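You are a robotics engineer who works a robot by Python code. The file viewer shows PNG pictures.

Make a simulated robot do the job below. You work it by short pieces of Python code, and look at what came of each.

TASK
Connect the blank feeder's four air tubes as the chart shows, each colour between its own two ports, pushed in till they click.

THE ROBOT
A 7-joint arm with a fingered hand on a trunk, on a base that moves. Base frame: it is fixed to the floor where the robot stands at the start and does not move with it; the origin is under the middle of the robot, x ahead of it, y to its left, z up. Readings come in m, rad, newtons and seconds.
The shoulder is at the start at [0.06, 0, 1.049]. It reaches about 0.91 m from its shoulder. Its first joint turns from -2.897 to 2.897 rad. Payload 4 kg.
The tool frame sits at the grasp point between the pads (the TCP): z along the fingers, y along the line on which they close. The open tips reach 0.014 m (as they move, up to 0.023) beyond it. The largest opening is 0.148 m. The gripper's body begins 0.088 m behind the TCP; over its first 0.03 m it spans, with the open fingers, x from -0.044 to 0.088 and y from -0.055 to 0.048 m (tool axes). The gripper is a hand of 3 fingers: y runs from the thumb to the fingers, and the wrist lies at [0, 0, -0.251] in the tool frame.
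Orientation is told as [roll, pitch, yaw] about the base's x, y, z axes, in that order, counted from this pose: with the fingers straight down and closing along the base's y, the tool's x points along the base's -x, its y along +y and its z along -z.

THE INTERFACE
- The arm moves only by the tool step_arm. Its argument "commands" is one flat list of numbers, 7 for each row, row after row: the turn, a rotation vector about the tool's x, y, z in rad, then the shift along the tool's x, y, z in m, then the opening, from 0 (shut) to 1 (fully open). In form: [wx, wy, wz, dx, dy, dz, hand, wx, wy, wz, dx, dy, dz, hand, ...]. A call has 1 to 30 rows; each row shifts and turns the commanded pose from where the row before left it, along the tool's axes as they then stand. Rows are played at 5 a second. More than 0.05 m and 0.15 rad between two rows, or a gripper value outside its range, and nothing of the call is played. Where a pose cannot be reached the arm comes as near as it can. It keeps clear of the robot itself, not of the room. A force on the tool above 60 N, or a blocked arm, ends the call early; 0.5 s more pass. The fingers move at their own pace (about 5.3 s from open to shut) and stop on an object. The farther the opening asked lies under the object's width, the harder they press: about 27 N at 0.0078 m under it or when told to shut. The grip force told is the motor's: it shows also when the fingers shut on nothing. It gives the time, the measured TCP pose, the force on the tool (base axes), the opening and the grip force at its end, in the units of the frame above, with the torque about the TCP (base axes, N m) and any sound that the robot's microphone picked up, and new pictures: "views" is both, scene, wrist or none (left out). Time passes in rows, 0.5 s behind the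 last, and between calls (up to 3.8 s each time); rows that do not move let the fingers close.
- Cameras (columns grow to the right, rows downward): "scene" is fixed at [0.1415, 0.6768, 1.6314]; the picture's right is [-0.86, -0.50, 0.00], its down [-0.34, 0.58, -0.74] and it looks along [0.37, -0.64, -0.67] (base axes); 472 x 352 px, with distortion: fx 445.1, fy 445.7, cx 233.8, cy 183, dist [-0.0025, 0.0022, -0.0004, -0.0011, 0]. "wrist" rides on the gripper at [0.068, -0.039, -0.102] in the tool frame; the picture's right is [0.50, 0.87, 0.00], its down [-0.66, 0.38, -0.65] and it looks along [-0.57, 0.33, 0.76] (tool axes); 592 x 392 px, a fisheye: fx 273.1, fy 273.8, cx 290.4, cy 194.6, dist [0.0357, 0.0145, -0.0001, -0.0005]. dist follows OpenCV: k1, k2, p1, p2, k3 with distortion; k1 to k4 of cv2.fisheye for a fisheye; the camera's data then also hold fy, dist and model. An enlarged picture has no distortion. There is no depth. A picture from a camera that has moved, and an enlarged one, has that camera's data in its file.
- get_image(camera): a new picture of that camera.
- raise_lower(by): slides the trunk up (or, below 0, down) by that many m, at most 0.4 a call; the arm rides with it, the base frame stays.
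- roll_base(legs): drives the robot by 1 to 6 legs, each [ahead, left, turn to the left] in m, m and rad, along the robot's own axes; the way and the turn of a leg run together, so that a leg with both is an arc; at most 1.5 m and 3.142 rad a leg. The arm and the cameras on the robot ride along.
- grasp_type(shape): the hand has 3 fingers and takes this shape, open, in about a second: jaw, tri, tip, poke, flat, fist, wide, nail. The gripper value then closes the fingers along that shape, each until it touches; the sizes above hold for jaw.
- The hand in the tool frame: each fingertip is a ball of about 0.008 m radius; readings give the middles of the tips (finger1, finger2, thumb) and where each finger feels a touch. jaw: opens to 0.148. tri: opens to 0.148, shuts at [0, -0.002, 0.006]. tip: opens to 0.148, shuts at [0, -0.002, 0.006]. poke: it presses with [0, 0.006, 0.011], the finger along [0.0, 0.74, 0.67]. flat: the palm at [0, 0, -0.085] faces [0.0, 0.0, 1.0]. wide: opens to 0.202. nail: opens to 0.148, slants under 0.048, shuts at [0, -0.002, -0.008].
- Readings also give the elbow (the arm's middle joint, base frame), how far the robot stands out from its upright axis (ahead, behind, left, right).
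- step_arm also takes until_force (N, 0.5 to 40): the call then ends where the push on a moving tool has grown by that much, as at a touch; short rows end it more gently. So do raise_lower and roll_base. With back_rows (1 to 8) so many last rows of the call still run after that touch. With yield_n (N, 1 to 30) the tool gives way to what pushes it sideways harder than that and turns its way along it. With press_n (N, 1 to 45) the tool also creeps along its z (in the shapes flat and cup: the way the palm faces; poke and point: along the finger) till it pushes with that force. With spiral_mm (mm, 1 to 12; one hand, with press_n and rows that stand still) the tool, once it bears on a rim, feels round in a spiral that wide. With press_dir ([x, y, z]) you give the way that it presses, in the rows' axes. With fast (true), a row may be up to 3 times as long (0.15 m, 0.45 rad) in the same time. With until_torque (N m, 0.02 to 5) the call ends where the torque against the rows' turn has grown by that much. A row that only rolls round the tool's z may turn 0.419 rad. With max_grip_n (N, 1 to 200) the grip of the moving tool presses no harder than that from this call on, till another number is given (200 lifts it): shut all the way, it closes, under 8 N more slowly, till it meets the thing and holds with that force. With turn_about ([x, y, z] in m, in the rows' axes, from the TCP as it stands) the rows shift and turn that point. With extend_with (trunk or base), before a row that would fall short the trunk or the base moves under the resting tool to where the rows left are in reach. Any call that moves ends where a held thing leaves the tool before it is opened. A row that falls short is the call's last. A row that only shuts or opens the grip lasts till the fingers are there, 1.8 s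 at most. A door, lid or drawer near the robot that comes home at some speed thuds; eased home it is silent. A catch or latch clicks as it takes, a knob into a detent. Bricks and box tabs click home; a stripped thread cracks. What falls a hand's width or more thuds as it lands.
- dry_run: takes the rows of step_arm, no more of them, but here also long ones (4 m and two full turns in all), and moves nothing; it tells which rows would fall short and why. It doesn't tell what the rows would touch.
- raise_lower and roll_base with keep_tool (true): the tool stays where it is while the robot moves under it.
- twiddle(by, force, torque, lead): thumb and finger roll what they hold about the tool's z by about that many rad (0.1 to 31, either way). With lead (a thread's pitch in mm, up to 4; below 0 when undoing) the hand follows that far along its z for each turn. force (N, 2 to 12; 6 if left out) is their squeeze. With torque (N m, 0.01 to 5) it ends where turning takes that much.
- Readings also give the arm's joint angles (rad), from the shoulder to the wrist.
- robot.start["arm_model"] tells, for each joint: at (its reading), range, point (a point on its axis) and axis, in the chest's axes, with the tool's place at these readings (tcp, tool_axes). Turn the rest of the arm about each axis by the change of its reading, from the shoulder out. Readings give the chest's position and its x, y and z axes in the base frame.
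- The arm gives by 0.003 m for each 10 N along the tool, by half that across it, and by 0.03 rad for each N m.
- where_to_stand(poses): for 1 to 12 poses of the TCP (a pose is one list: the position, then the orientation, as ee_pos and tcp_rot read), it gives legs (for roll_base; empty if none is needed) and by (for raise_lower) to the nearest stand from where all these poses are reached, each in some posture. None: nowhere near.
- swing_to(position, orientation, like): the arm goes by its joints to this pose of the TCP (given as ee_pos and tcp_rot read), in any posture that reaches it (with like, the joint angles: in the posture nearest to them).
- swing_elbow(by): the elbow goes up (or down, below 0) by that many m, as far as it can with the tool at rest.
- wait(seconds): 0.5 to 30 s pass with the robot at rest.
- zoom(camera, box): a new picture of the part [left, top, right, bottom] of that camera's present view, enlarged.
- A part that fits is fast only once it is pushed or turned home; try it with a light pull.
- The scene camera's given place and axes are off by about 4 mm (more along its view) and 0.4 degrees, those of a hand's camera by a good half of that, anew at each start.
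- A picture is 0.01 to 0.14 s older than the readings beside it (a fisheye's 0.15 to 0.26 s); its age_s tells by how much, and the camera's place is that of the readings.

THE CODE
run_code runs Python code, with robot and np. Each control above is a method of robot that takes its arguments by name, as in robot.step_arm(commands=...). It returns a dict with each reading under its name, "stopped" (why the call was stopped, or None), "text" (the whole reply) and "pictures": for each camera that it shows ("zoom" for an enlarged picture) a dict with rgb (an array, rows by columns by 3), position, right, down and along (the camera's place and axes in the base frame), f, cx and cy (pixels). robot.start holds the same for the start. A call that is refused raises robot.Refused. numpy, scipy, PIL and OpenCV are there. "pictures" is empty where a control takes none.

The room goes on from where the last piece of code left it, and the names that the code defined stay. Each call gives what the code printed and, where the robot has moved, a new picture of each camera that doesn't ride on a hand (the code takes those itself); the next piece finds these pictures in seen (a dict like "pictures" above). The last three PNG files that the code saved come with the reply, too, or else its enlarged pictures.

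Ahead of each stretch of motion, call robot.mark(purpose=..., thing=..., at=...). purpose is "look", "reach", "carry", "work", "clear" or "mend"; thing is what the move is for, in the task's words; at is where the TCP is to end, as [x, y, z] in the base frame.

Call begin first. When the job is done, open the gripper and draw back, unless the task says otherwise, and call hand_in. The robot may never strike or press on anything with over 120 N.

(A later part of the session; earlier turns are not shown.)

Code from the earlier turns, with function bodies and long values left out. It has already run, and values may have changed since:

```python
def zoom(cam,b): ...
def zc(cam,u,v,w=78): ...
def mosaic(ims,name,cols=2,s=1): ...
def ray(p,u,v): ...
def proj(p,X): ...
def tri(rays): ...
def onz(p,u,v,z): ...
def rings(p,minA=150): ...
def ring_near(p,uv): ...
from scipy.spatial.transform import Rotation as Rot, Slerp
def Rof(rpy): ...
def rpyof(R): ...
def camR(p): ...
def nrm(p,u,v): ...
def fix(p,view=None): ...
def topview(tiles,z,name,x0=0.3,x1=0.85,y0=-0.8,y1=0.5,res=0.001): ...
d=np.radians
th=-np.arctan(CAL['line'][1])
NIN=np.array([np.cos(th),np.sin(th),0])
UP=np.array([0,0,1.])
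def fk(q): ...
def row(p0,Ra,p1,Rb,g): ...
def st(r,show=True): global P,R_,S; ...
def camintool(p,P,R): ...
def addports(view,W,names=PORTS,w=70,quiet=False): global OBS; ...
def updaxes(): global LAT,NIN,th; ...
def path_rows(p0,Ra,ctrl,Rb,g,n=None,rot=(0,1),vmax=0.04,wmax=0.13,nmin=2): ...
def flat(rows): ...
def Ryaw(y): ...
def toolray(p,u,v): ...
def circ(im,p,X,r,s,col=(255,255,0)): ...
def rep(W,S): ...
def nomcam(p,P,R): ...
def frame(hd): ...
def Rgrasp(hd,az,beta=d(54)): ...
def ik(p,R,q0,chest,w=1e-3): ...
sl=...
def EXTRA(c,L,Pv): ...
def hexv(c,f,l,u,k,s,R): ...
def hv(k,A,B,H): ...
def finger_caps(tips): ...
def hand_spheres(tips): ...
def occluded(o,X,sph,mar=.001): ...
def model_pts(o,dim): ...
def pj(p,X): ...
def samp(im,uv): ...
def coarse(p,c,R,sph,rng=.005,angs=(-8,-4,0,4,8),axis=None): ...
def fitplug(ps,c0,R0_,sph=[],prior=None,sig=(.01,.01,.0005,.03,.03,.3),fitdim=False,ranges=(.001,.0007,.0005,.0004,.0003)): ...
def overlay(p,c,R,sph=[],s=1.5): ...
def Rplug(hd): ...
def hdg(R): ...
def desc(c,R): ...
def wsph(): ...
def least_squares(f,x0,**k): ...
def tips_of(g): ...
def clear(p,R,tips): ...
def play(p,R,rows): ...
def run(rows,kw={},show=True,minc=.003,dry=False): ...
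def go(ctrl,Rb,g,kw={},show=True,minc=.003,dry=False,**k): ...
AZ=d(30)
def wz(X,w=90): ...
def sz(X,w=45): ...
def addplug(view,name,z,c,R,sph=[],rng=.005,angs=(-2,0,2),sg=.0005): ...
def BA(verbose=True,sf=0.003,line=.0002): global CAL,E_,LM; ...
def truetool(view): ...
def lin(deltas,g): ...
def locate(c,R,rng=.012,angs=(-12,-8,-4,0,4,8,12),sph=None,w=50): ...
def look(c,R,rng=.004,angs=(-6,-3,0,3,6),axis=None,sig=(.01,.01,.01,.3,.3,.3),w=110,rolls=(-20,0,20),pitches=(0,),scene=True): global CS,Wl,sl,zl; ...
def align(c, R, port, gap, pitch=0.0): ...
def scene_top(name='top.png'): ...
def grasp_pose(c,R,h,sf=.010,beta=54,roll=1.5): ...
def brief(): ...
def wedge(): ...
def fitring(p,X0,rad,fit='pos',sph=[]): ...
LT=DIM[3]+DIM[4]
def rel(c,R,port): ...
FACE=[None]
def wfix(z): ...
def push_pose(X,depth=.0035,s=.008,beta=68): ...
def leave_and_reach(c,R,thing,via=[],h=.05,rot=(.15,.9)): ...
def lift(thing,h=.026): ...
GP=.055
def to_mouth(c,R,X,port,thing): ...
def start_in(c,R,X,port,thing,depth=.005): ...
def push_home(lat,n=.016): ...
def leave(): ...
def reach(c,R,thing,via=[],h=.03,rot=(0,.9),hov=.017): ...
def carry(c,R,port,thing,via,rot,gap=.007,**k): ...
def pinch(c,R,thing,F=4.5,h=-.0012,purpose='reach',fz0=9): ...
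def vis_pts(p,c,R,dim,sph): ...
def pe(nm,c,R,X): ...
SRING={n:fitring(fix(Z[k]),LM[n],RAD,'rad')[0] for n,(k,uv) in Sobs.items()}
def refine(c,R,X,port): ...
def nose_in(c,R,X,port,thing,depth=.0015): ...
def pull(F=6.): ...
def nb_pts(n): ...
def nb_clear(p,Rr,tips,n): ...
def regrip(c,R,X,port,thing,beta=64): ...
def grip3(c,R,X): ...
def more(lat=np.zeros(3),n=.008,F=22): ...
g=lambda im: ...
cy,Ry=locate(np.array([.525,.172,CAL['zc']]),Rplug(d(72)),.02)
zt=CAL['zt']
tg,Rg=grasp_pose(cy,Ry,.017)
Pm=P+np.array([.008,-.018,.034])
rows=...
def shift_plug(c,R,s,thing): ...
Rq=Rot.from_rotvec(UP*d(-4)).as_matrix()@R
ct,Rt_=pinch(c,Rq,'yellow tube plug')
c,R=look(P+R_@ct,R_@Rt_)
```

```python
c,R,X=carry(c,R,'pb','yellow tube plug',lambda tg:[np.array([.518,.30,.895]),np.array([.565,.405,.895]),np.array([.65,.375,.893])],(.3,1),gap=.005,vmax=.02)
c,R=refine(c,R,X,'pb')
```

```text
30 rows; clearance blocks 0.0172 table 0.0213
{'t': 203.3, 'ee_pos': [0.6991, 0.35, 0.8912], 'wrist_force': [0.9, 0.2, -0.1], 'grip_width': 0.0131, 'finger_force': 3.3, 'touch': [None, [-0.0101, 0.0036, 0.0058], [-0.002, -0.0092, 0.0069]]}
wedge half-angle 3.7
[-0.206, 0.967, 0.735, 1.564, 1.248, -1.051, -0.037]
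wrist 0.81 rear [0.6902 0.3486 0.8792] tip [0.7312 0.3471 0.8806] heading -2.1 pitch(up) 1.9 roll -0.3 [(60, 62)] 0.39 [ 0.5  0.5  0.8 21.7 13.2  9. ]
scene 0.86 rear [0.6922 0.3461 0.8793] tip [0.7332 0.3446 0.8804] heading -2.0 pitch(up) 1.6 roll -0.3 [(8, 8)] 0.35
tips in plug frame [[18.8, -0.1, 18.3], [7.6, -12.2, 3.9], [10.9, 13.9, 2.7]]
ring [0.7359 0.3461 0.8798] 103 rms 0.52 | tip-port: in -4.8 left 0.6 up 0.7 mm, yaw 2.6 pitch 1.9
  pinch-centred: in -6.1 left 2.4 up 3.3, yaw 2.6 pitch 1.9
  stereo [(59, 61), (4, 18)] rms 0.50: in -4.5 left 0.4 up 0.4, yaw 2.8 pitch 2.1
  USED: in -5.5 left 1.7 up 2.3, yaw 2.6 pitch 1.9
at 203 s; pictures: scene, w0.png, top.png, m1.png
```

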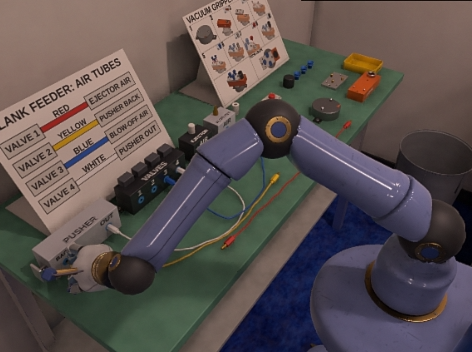

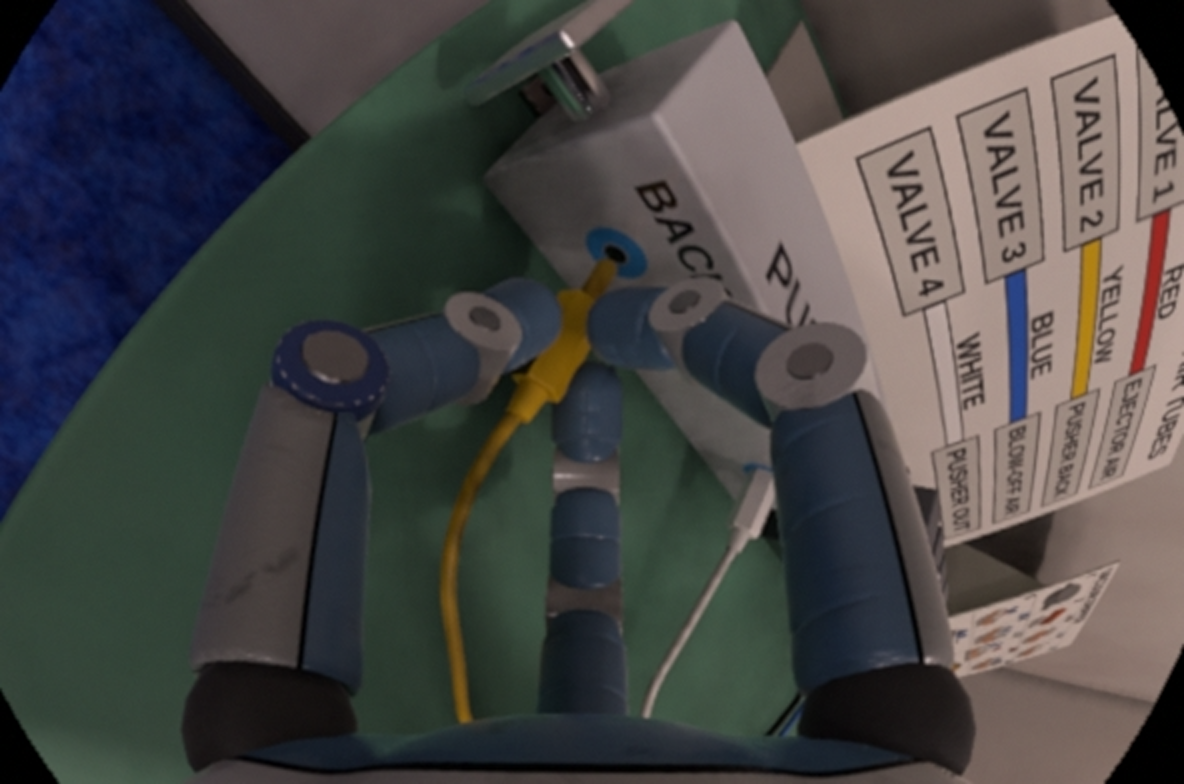

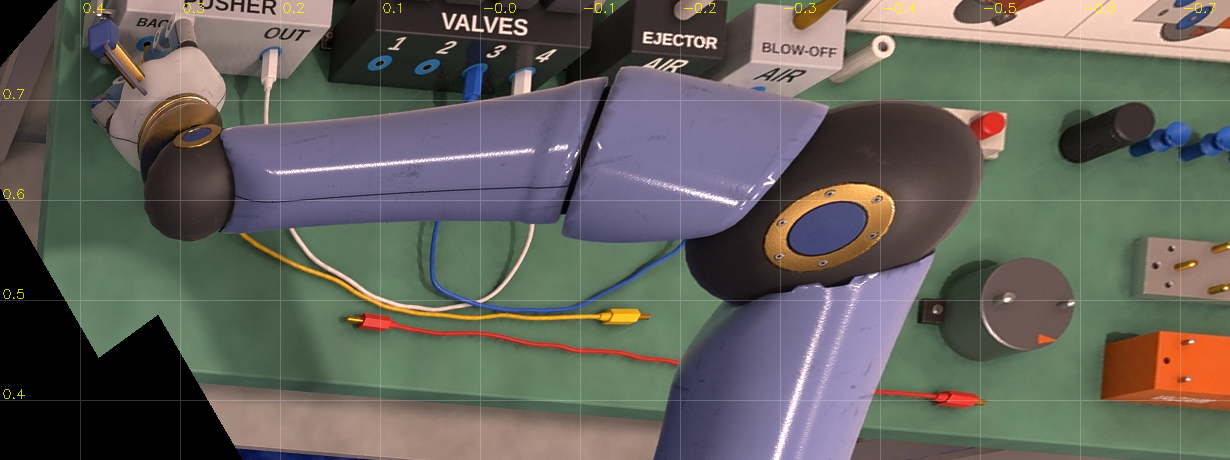

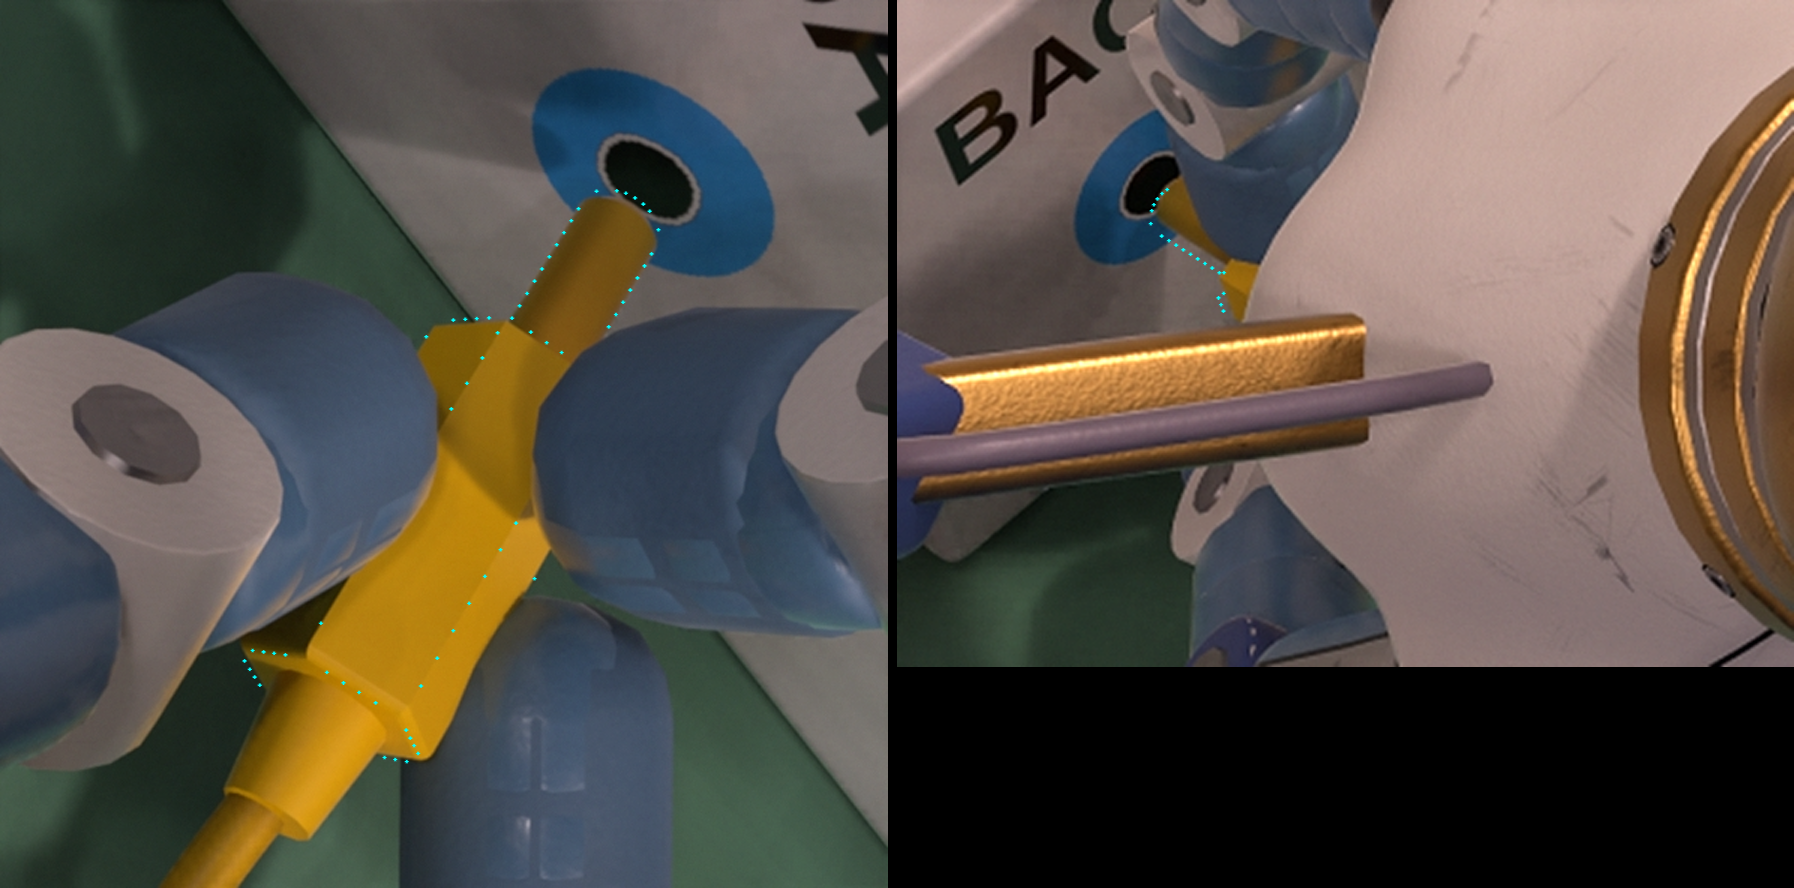

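```python
def refine(c,R,X,port,wk=.3):
    zf=wfix(zl); sf=fix(sl); sf['position']=sf['position']+X-SRING[port]; sph=wsph()
    m=c+R[:,0]*.009; v=m-zf['position']; v/=np.linalg.norm(v); l=np.cross(UP,R[:,0])
    mid_=P+R_@np.array([-.0061,-.0034,.005]); k=((mid_-m)@l)/(v@l); cp=c+v*k; pe('pinch-centred',cp,R,X)
    c0=c+v*k*wk
    try:
        cs,Rs,i=fitplug([zf,sf],c0,R,sph,sig=(.003,.003,.003,.1,.05,.05)); pe('stereo %s rms %.2f'%(i['n'],i['rms']),cs,Rs,X)
        if i['n'][1][0]>=20 and i['rms']<.6: c0,R=(c0+cs)/2,Slerp([0,1],Rot.from_matrix([R,Rs]))(.5).as_matrix()
    except Exception as e: print('no stereo',e)
    pe('USED',c0,R,X); mosaic([overlay(zf,c0,R,sph),overlay(sf,c0,R,sph,1.9)],'m1.png')
    return c0,R
c,R=look(c,R,rolls=(0,)); X=rel(c,R,'pb'); c,R=refine(c,R,X,'pb',.15)
c,R,X=to_mouth(c,R,X,'pb','yellow tube plug')
c,R=refine(c,R,X,'pb',.15)
```

```text
wrist 0.81 rear [0.6902 0.3485 0.8791] tip [0.7312 0.347  0.8805] heading -2.1 pitch(up) 1.9 roll -0.4 [(60, 62)] 0.4 [ 0.4  0.5  0.8 21.7 13.3  9. ]
scene 0.83 rear [0.6923 0.346  0.8792] tip [0.7332 0.3447 0.8804] heading -1.9 pitch(up) 1.6 roll -0.4 [(8, 8)] 0.35
tips in plug frame [[18.7, -0.1, 18.4], [7.6, -12.2, 3.9], [10.9, 14.0, 2.7]]
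ring [0.7359 0.3461 0.8798] 103 rms 0.52 | tip-port: in -4.7 left 0.6 up 0.7 mm, yaw 2.7 pitch 1.9
  pinch-centred: in -6.1 left 2.4 up 3.4, yaw 2.7 pitch 1.9
  stereo [(59, 60), (13, 17)] rms 0.76: in -4.3 left 0.2 up 0.2, yaw 2.8 pitch 2.3
  USED: in -4.9 left 0.9 up 1.1, yaw 2.7 pitch 1.9
3 rows; clearance blocks 0.0140 table 0.0215
{'t': 204.3, 'ee_pos': [0.7032, 0.3511, 0.8906], 'wrist_force': [-0.2, 0.5, 0.4], 'grip_width': 0.0131, 'finger_force': 3.4, 'touch': [None, [-0.01, 0.0037, 0.0062], [-0.0034, -0.01, 0.0067]]}
wrist 0.81 rear [0.6939 0.3502 0.8788] tip [0.7347 0.347  0.879 ] heading -4.4 pitch(up) 0.2 roll 0.6 [(62, 63)] 0.34 [ 0.4  0.5  0.8 21.3 10.9  7.9]
scene 1.00 rear [0.6971 0.3461 0.8788] tip [0.738  0.3446 0.8791] heading -2.1 pitch(up) 0.4 roll 0.6 [(4, 4)] 0.33
tips in plug frame [[19.4, -0.3, 17.7], [7.6, -12.2, 3.6], [11.1, 13.9, 2.5]]
ring [0.7357 0.3468 0.88  ] 97 rms 0.17 | tip-port: in -1.0 left 0.2 up -1.0 mm, yaw 0.3 pitch 0.2
  pinch-centred: in -2.1 left 2.0 up 1.7, yaw 0.3 pitch 0.2
  stereo [(61, 62), (4, 4)] rms 0.36: in -0.9 left 0.1 up -1.2, yaw 0.3 pitch 0.2
  USED: in -1.1 left 0.4 up -0.6, yaw 0.3 pitch 0.2
at 205 s; pictures: scene, m1.png
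```

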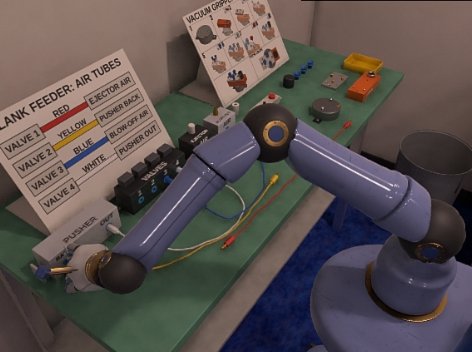

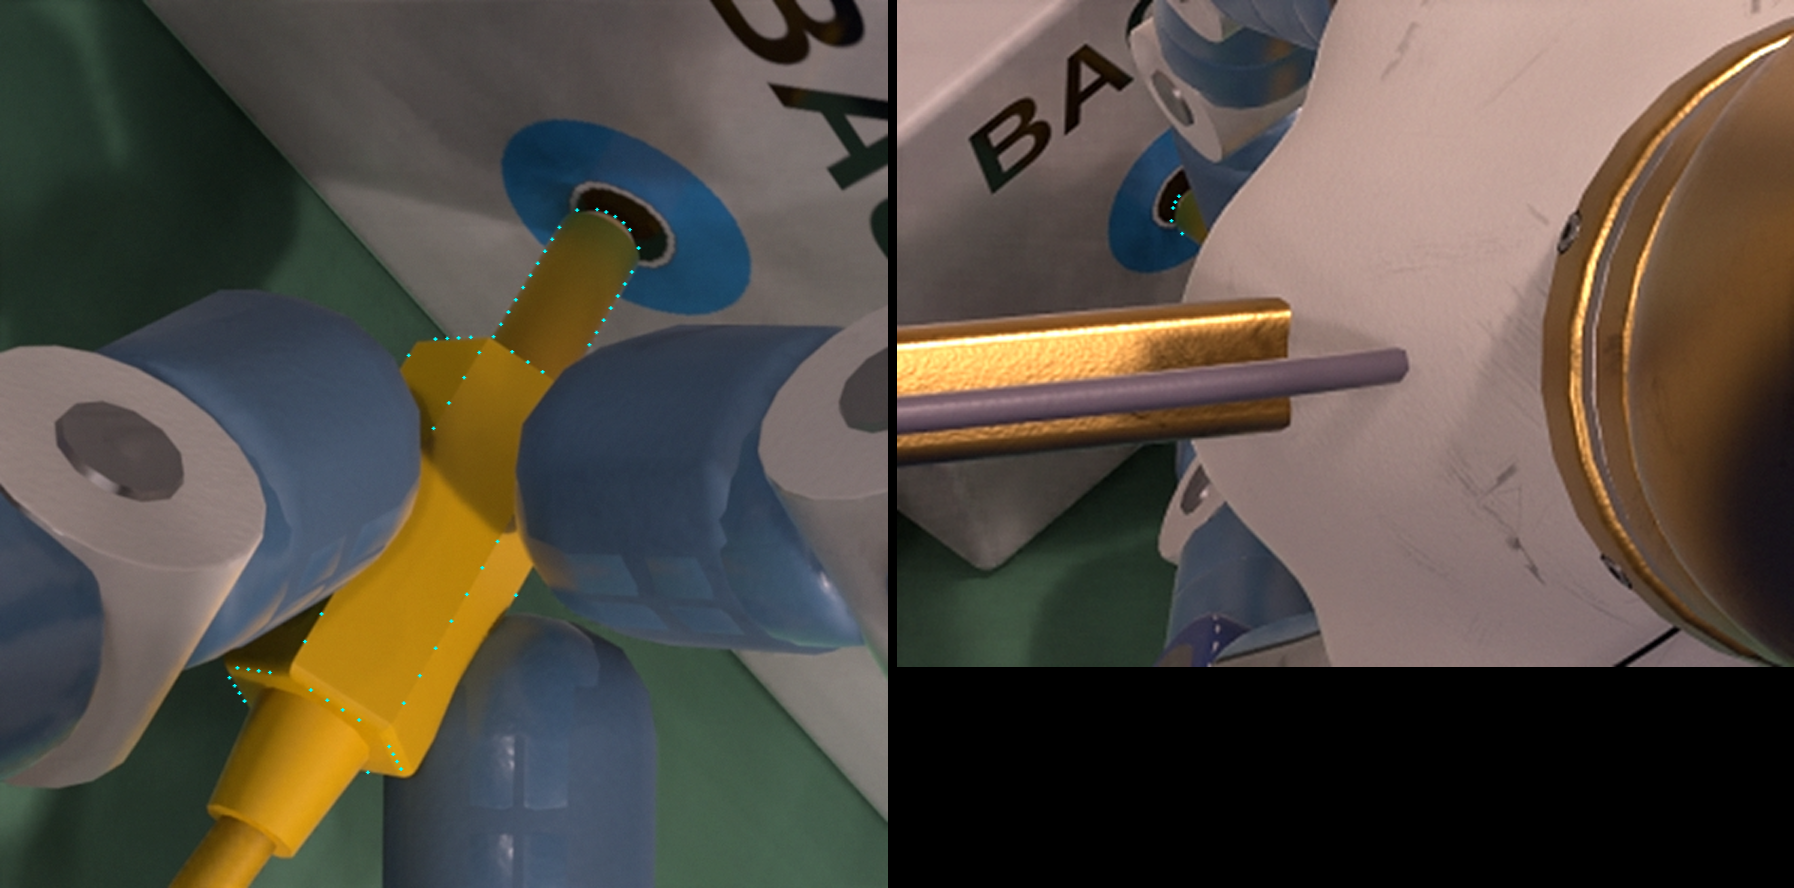

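```python
def start_in(c,R,X,port,thing,depth=.005):
    e=c+R[:,0]*LT-X; lat=-(e-NIN*(e@NIN))*.9; n=depth-e@NIN
    assert np.linalg.norm(lat)<.002
    robot.mark(purpose='work',thing=thing,at=(P+lat+NIN*n).tolist())
    run(lin([lat+NIN*n*.03,NIN*n*.17,NIN*n*.3,NIN*n*.3,NIN*n*.2,[0,0,0],[0,0,0]],GP),minc=-1,show=False); brief()
    FACE[0]=.036
    c,R=look(c+lat+NIN*(.0035-e@NIN),R,rolls=(0,)); return c,R,rel(c,R,port)
c,R,X=start_in(c,R,X,'pb','yellow tube plug',depth=.0055)
```

```text
7 rows; clearance blocks 0.0068 table 0.0216
{'t': 206.7, 'ee_pos': [0.7088, 0.3494, 0.8915], 'wrist_force': [-2.8, 0.9, 0.2], 'mean force': [-2.02, 0.34, 0.0], 'grip_width': 0.014, 'finger_force': 4.4, 'touch': [None, [-0.0097, 0.0038, 0.0046], [-0.0039, -0.0092, 0.0064]]}
wrist 0.68 rear [0.6972 0.3502 0.8826] tip [0.7381 0.3475 0.8811] heading -3.8 pitch(up) -2.1 roll -1.9 [(40, 48)] 0.44 [ 0.9  1.4  1.8 28.9 35.1 27. ]
code18:55: RuntimeWarning: invalid value encountered in divide
  sc=(np.tanh(np.maximum(gn-gt,0)/12)*Wt[vis]**2).sum(1)/(Wt[vis]**2).sum(); k=sc.argmax()
scene fit failed
tips in plug frame [[19.5, -1.7, 14.3], [10.6, -13.5, 1.2], [13.2, 12.5, 0.5]]
ring [0.7354 0.3464 0.8789] 67 rms 0.19 | tip-port: in 2.7 left 1.4 up 2.2 mm, yaw 0.9 pitch -2.1
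at 207 s; pictures: scene, m1.png
```

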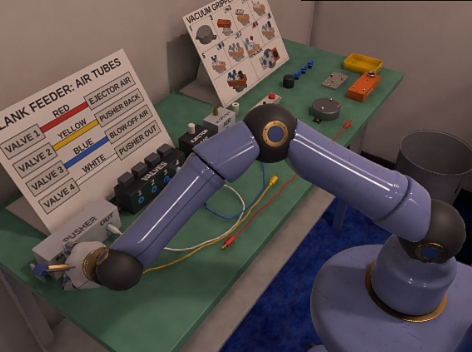

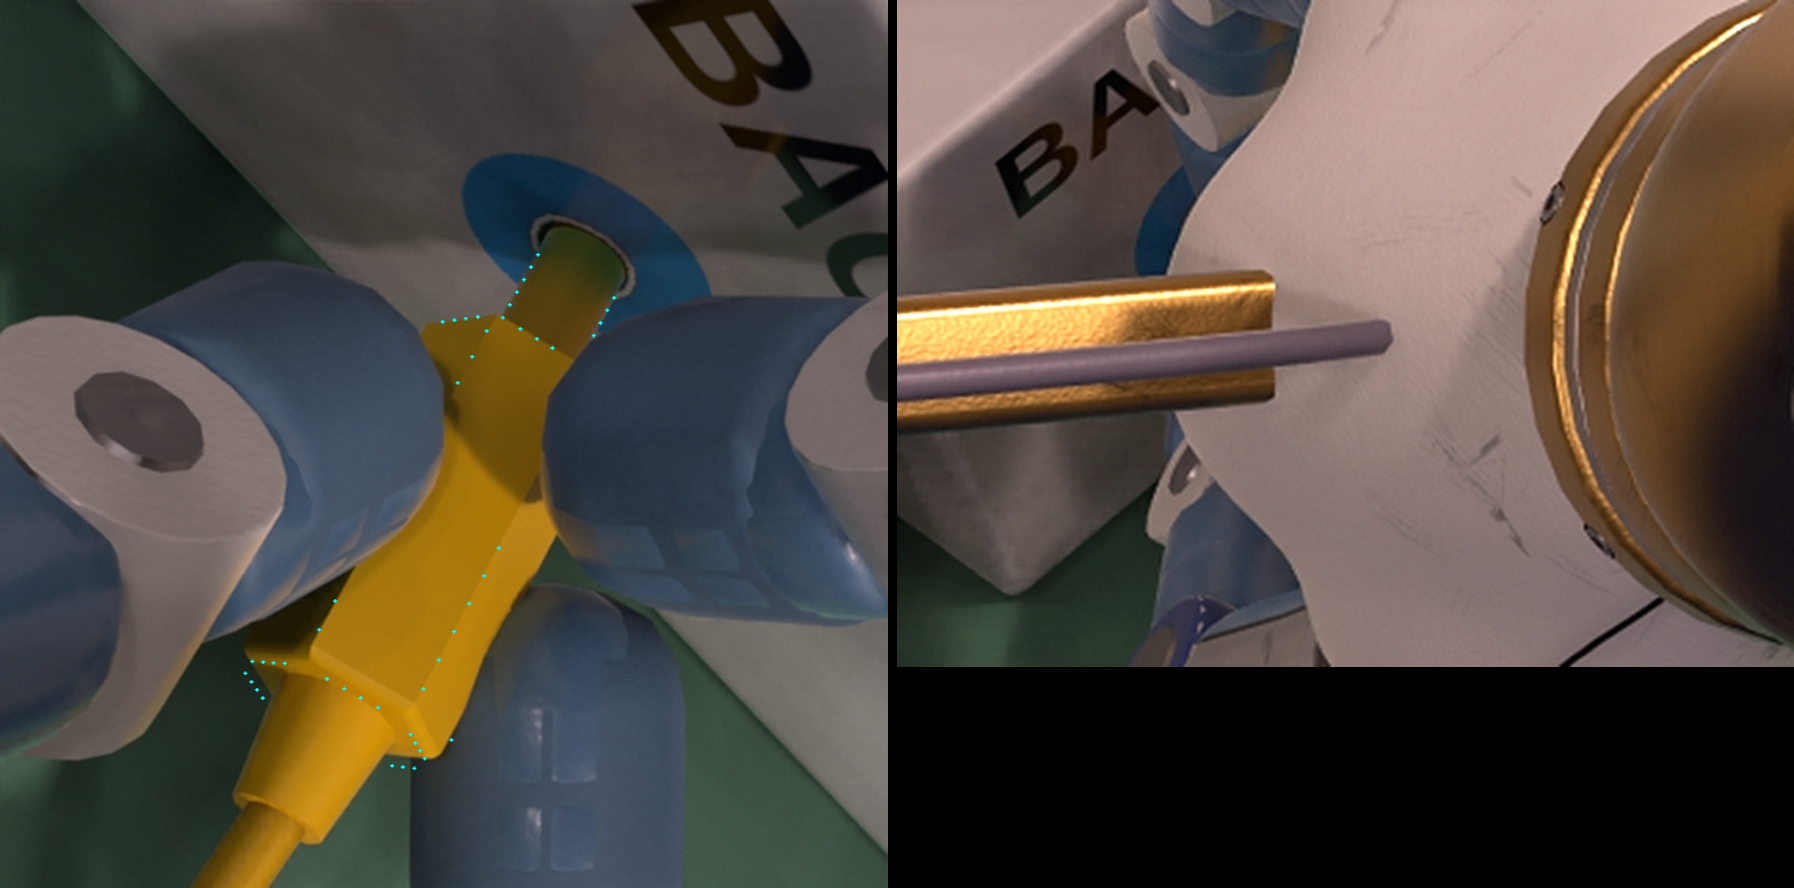

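```python
c=X-NIN*(LT-.0036)-UP*.002; R=Rplug(th)
c,R,X=regrip(c,R,X,'pb','yellow tube plug')
```

```text
6 rows; clearance blocks 0.0026 table 0.0072
{'t': 208.9, 'ee_pos': [0.7027, 0.3511, 0.8811], 'wrist_force': [0.2, -0.1, 0.3], 'grip_width': 0.0237, 'finger_force': 0.0}
wrist 0.85 rear [0.6987 0.3474 0.8736] tip [0.7393 0.3469 0.8792] heading -0.7 pitch(up) 7.8 roll -4.0 [(72, 74)] 0.38 [ 0.6  0.4  0.6 12.  15.3 11.6]
scene 0.72 rear [0.7007 0.3453 0.8741] tip [0.7412 0.3441 0.8801] heading -1.7 pitch(up) 8.4 roll -2.8 [(51, 52)] 0.32
tips in plug frame [[17.2, 3.2, 22.7], [3.9, -13.8, -3.8], [5.9, 19.8, -3.4]]
ring [0.7394 0.3446 0.8761] 55 rms 0.41 | tip-port: in -0.3 left 2.3 up 3.1 mm, yaw 4.0 pitch 7.8
at 209 s; pictures: scene, m1.png
```

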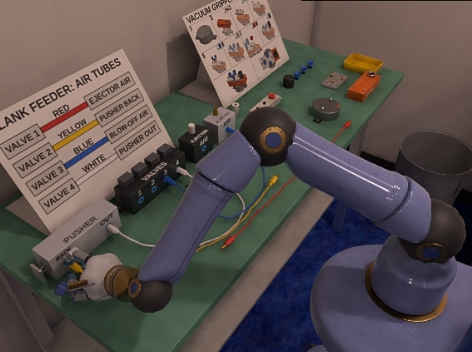

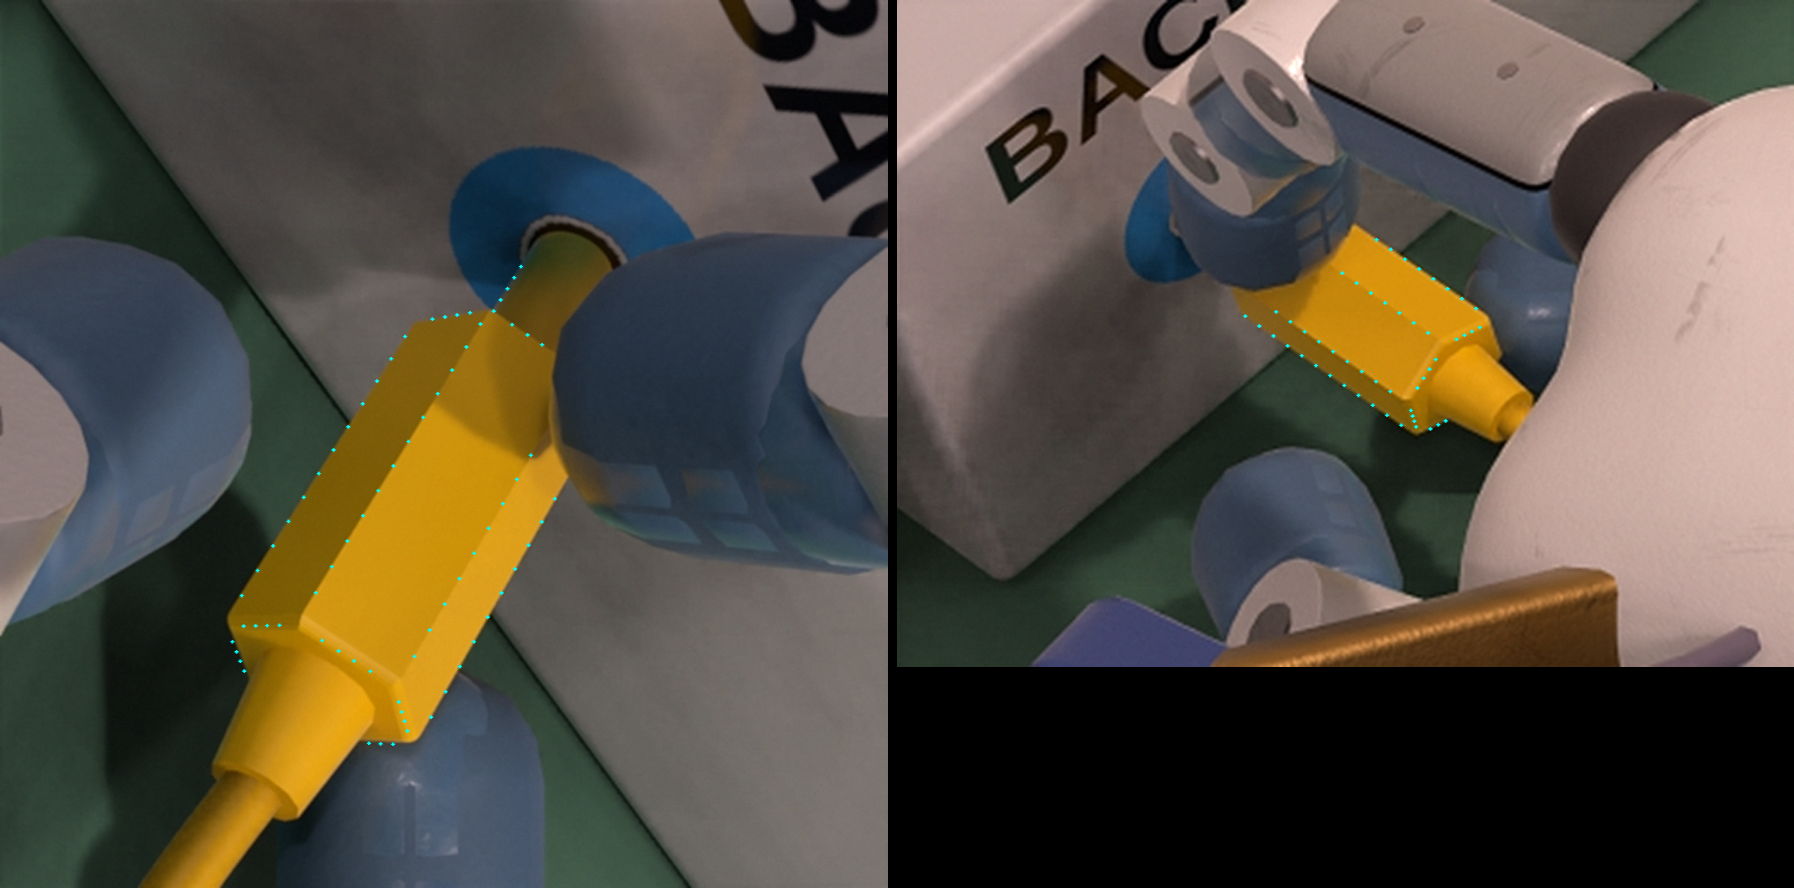

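```python
X=c+R[:,0]*(LT-.0033); print(X)
def push_home(lat,n=.0195):
    P0=P.copy()
    run(lin([lat/3+NIN*.0007]*3+[NIN*.002]*4+[NIN*(n-.0101)/5]*5,0.),dict(until_force=22),minc=-1,show=False); brief(); print('went',(P-P0)@NIN)
    return 'snap' in str(S.get('heard')) or 'click' in str(S.get('heard'))
lat=grip3(c,R,X); print(lat)
ok=push_home(lat); print(ok)
FACE[0]=.027
c,R=look(X-NIN*.028,Rplug(th),rolls=(0,))
```

```text
[0.736  0.3469 0.8788]
centre by [-0.001  -0.0033 -0.0009]
5 rows; clearance blocks 0.0119 table 0.0066
{'t': 210.8, 'ee_pos': [0.7003, 0.3479, 0.882], 'wrist_force': [0.9, 0.1, 3.4], 'mean force': [0.29, 0.07, 2.66], 'grip_width': 0.0118, 'finger_force': 18.2, 'touch': [[0.0093, 0.004, 0.0113], [-0.007, 0.0051, 0.0039], [-0.001, -0.0074, 0.0053]]}
[0.0002 0.002  0.0032]
12 rows; clearance blocks -0.0019 table 0.0117
{'t': 213.5, 'ee_pos': [0.7144, 0.3494, 0.8862], 'wrist_force': [-14.9, -1.0, 2.9], 'grip_width': 0.0117, 'finger_force': 17.7, 'touch': [[0.0063, 0.0045, 0.0119], [-0.0093, 0.0032, 0.0044], [-0.0025, -0.0079, 0.0052]], 'heard': 'snap'}
went 0.013928855451748054
True
wrist 0.87 rear [0.7107 0.348  0.8798] tip [0.7516 0.3446 0.8807] heading -4.7 pitch(up) 1.3 roll -2.9 [(29, 29)] 0.39 [ 1.9  1.5  1.9 24.9 22.1 23. ]
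scene 0.86 rear [0.7106 0.3474 0.8798] tip [0.7514 0.3432 0.8803] heading -5.8 pitch(up) 0.8 roll -2.4 [(21, 21)] 0.32
tips in plug frame [[10.8, 0.9, 13.5], [4.3, -10.0, -3.2], [5.9, 12.4, -1.7]]
at 214 s; pictures: scene, m1.png
```

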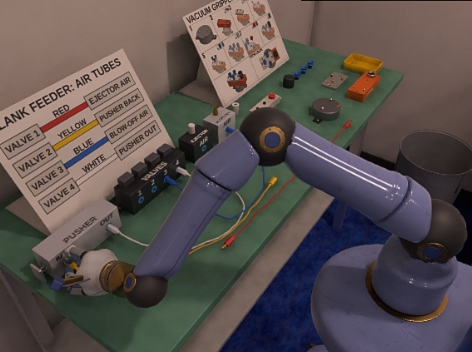

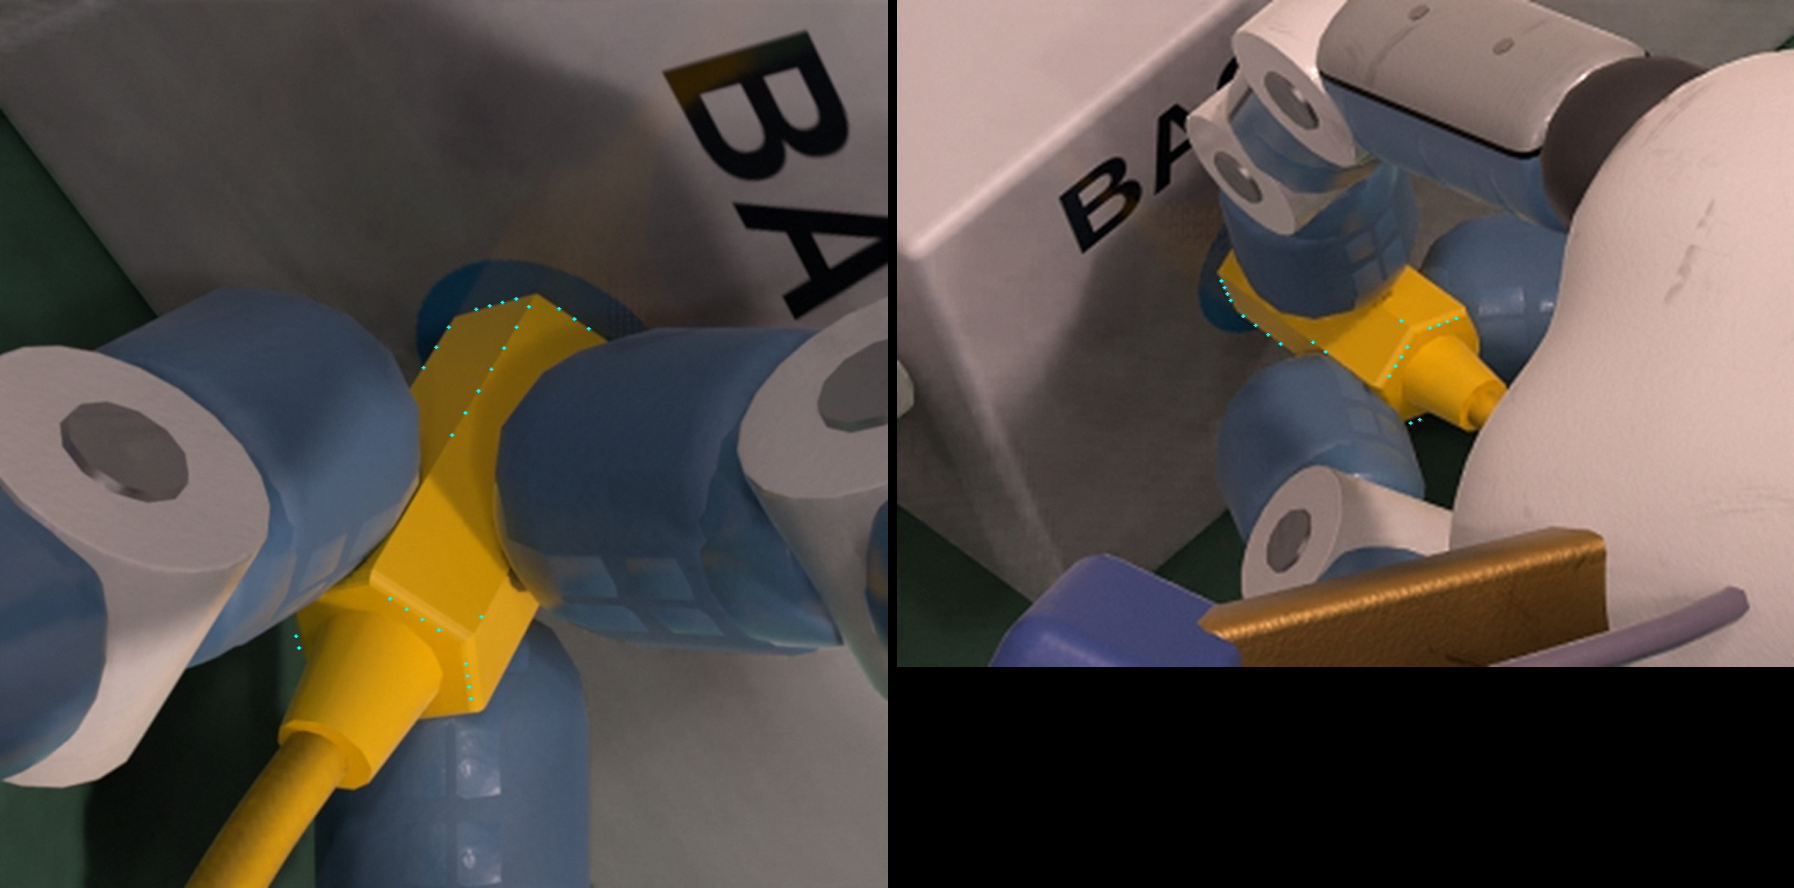

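```python
f=pull(5.); print(f)
FACE[0]=None
if f>4.3: leave()
scene_top()
cy,Ry=locate(np.array([.481,-.115,CAL['zc']]),Rplug(d(-90)),.025)
```

```text
5 rows; clearance blocks 0.0097 table 0.0144
{'t': 214.6, 'ee_pos': [0.7127, 0.3474, 0.885], 'wrist_force': [4.0, -0.9, 3.7], 'mean force': [3.73, -0.67, 2.98], 'grip_width': 0.0114, 'finger_force': 18.0, 'touch': [[0.0069, 0.0034, 0.0105], [-0.0088, 0.003, 0.0039], [-0.0015, -0.0083, 0.0046]]}
moved -0.0015297440196867615
3.7724685569377683
scene 0.80 rear [ 0.4818 -0.1099  0.8579] tip [ 0.4814 -0.1509  0.8583] heading -90.5 pitch(up) 0.5 roll 5.4 [(102, 102)] 0.32
at 215 s; pictures: scene, top.png, m2.png
```

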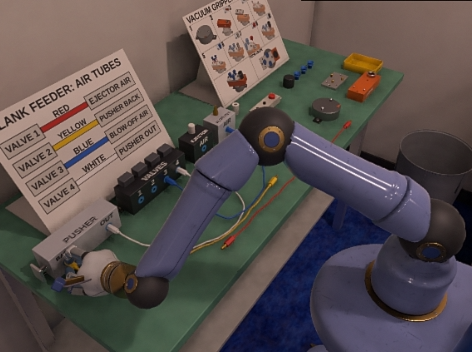

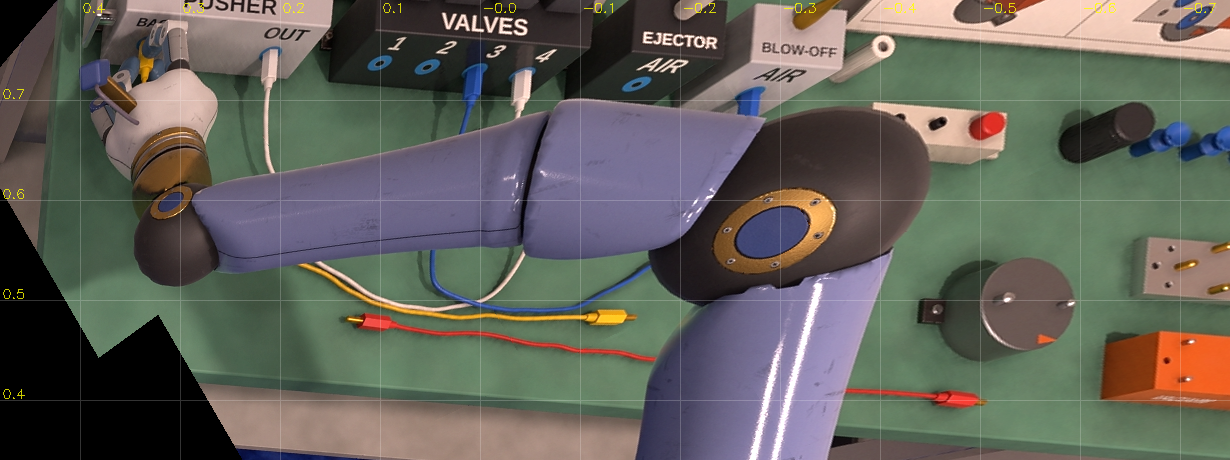

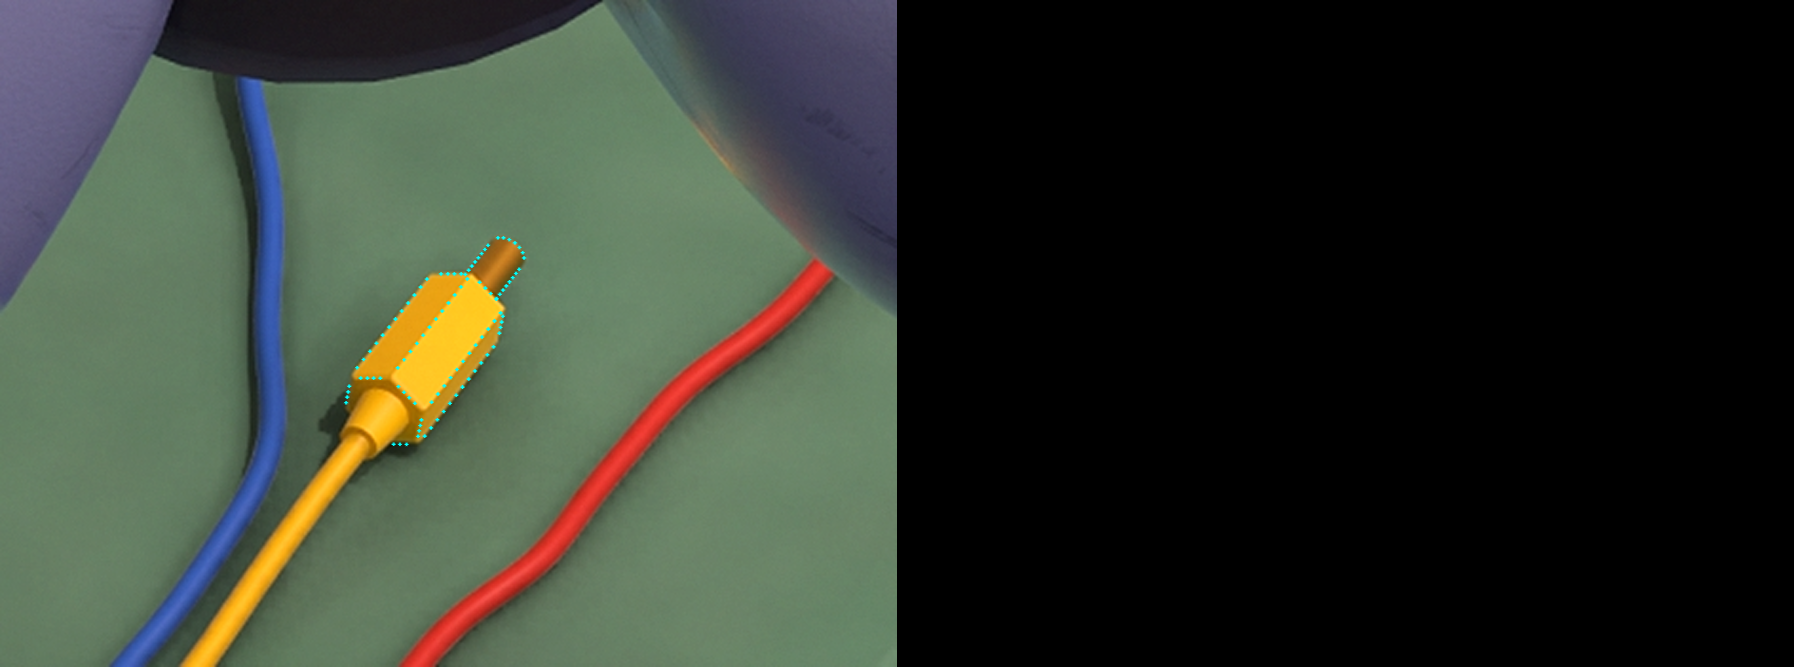

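```python
f=pull(6.5); print(f)
assert f>4.3
leave()
def Rlean(hd,beta): return Rot.from_rotvec(frame(hd)[0]*d(1.5)).as_matrix()@Rgrasp(hd,AZ,d(beta))
Rs=Rlean(d(-90),32)
for g_ in(.16,.2,.24,.28,.32): t=np.array(tips_of(g_))@Rs.T; print(g_,np.round(t-t[2],4).tolist(),t[2])
def at_thumb(xy,g,h):
    t=np.array(tips_of(g))@Rs.T; p=np.array([xy[0]-t[2][0],xy[1]-t[2][1],zt+.008+h-(t[1][2]+t[2][2])/2]); return p
A=at_thumb((.498,-.132),.2,.018)
robot.mark(purpose='reach',thing='yellow tube plug',at=A.tolist())
go([np.array([.64,.26,.96]),np.array([.50,-.08,.95]),A+UP*.02,A],Rs,.2,rot=(0,.85),show=False); brief(); print(S['joint angles'])
c,R=look(cy,Ry,rng=.008,sig=(.01,.01,.003,.3,.02,.3),w=150); mosaic([Wl['rgb']],'w0.png',1,2); scene_top()
```

```text
5 rows; clearance blocks 0.0064 table 0.0133
{'t': 215.7, 'ee_pos': [0.7122, 0.3469, 0.8846], 'wrist_force': [7.5, -1.0, 3.2], 'mean force': [7.45, -0.58, 3.54], 'grip_width': 0.0113, 'finger_force': 18.4, 'touch': [[0.0064, 0.003, 0.0096], [-0.0088, 0.0038, 0.0038], [-0.0012, -0.0075, 0.005]]}
moved -0.00045718189636597187
7.472462444189955
6 rows; clearance blocks 0.0010 table 0.0102
{'t': 218.6, 'ee_pos': [0.6955, 0.3505, 0.9145], 'wrist_force': [0.1, 0.3, 0.0], 'grip_width': 0.0279, 'finger_force': 0.0}
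0.16 [[-0.0176, -0.0252, 0.0153], [-0.0344, -0.0, -0.0009], [0.0, 0.0, 0.0]] [ 0.0174  0.0052 -0.0099]
0.2 [[-0.0202, -0.029, 0.0176], [-0.0395, -0.0, -0.001], [0.0, 0.0, 0.0]] [ 0.02    0.0065 -0.0106]
0.24 [[-0.0228, -0.0328, 0.0199], [-0.0446, -0.0, -0.0012], [0.0, 0.0, 0.0]] [ 0.0226  0.0077 -0.0113]
0.28 [[-0.0255, -0.0365, 0.0222], [-0.0497, -0.0, -0.0013], [0.0, 0.0, 0.0]] [ 0.0252  0.009  -0.012 ]
0.32 [[-0.0281, -0.0403, 0.0245], [-0.0549, -0.0, -0.0014], [0.0, 0.0, 0.0]] [ 0.0278  0.0103 -0.0128]
25 rows; clearance blocks 0.0249 table 0.0175
{'t': 224.0, 'ee_pos': [0.4762, -0.1368, 0.8868], 'wrist_force': [0.2, -0.2, 0.1], 'grip_width': 0.0305, 'finger_force': 0.0}
[0.719, 0.482, 0.67, 2.149, 1.972, -0.939, 0.265]
wrist 0.91 rear [ 0.4805 -0.1071  0.856 ] tip [ 0.4807 -0.1481  0.8567] heading -89.7 pitch(up) 1.0 roll 6.9 [(47, 49)] 0.35 [ 0.1  0.5  0.9 19.1 16.8 11.5]
scene 0.84 rear [ 0.4823 -0.1117  0.856 ] tip [ 0.4818 -0.1527  0.8566] heading -90.6 pitch(up) 0.8 roll 6.9 [(101, 101)] 0.37
tips in plug frame [[53.0, -4.1, 37.8], [22.6, -23.7, 18.9], [23.4, 14.6, 20.7]]
at 224 s; pictures: scene, m1.png, w0.png, top.png
```

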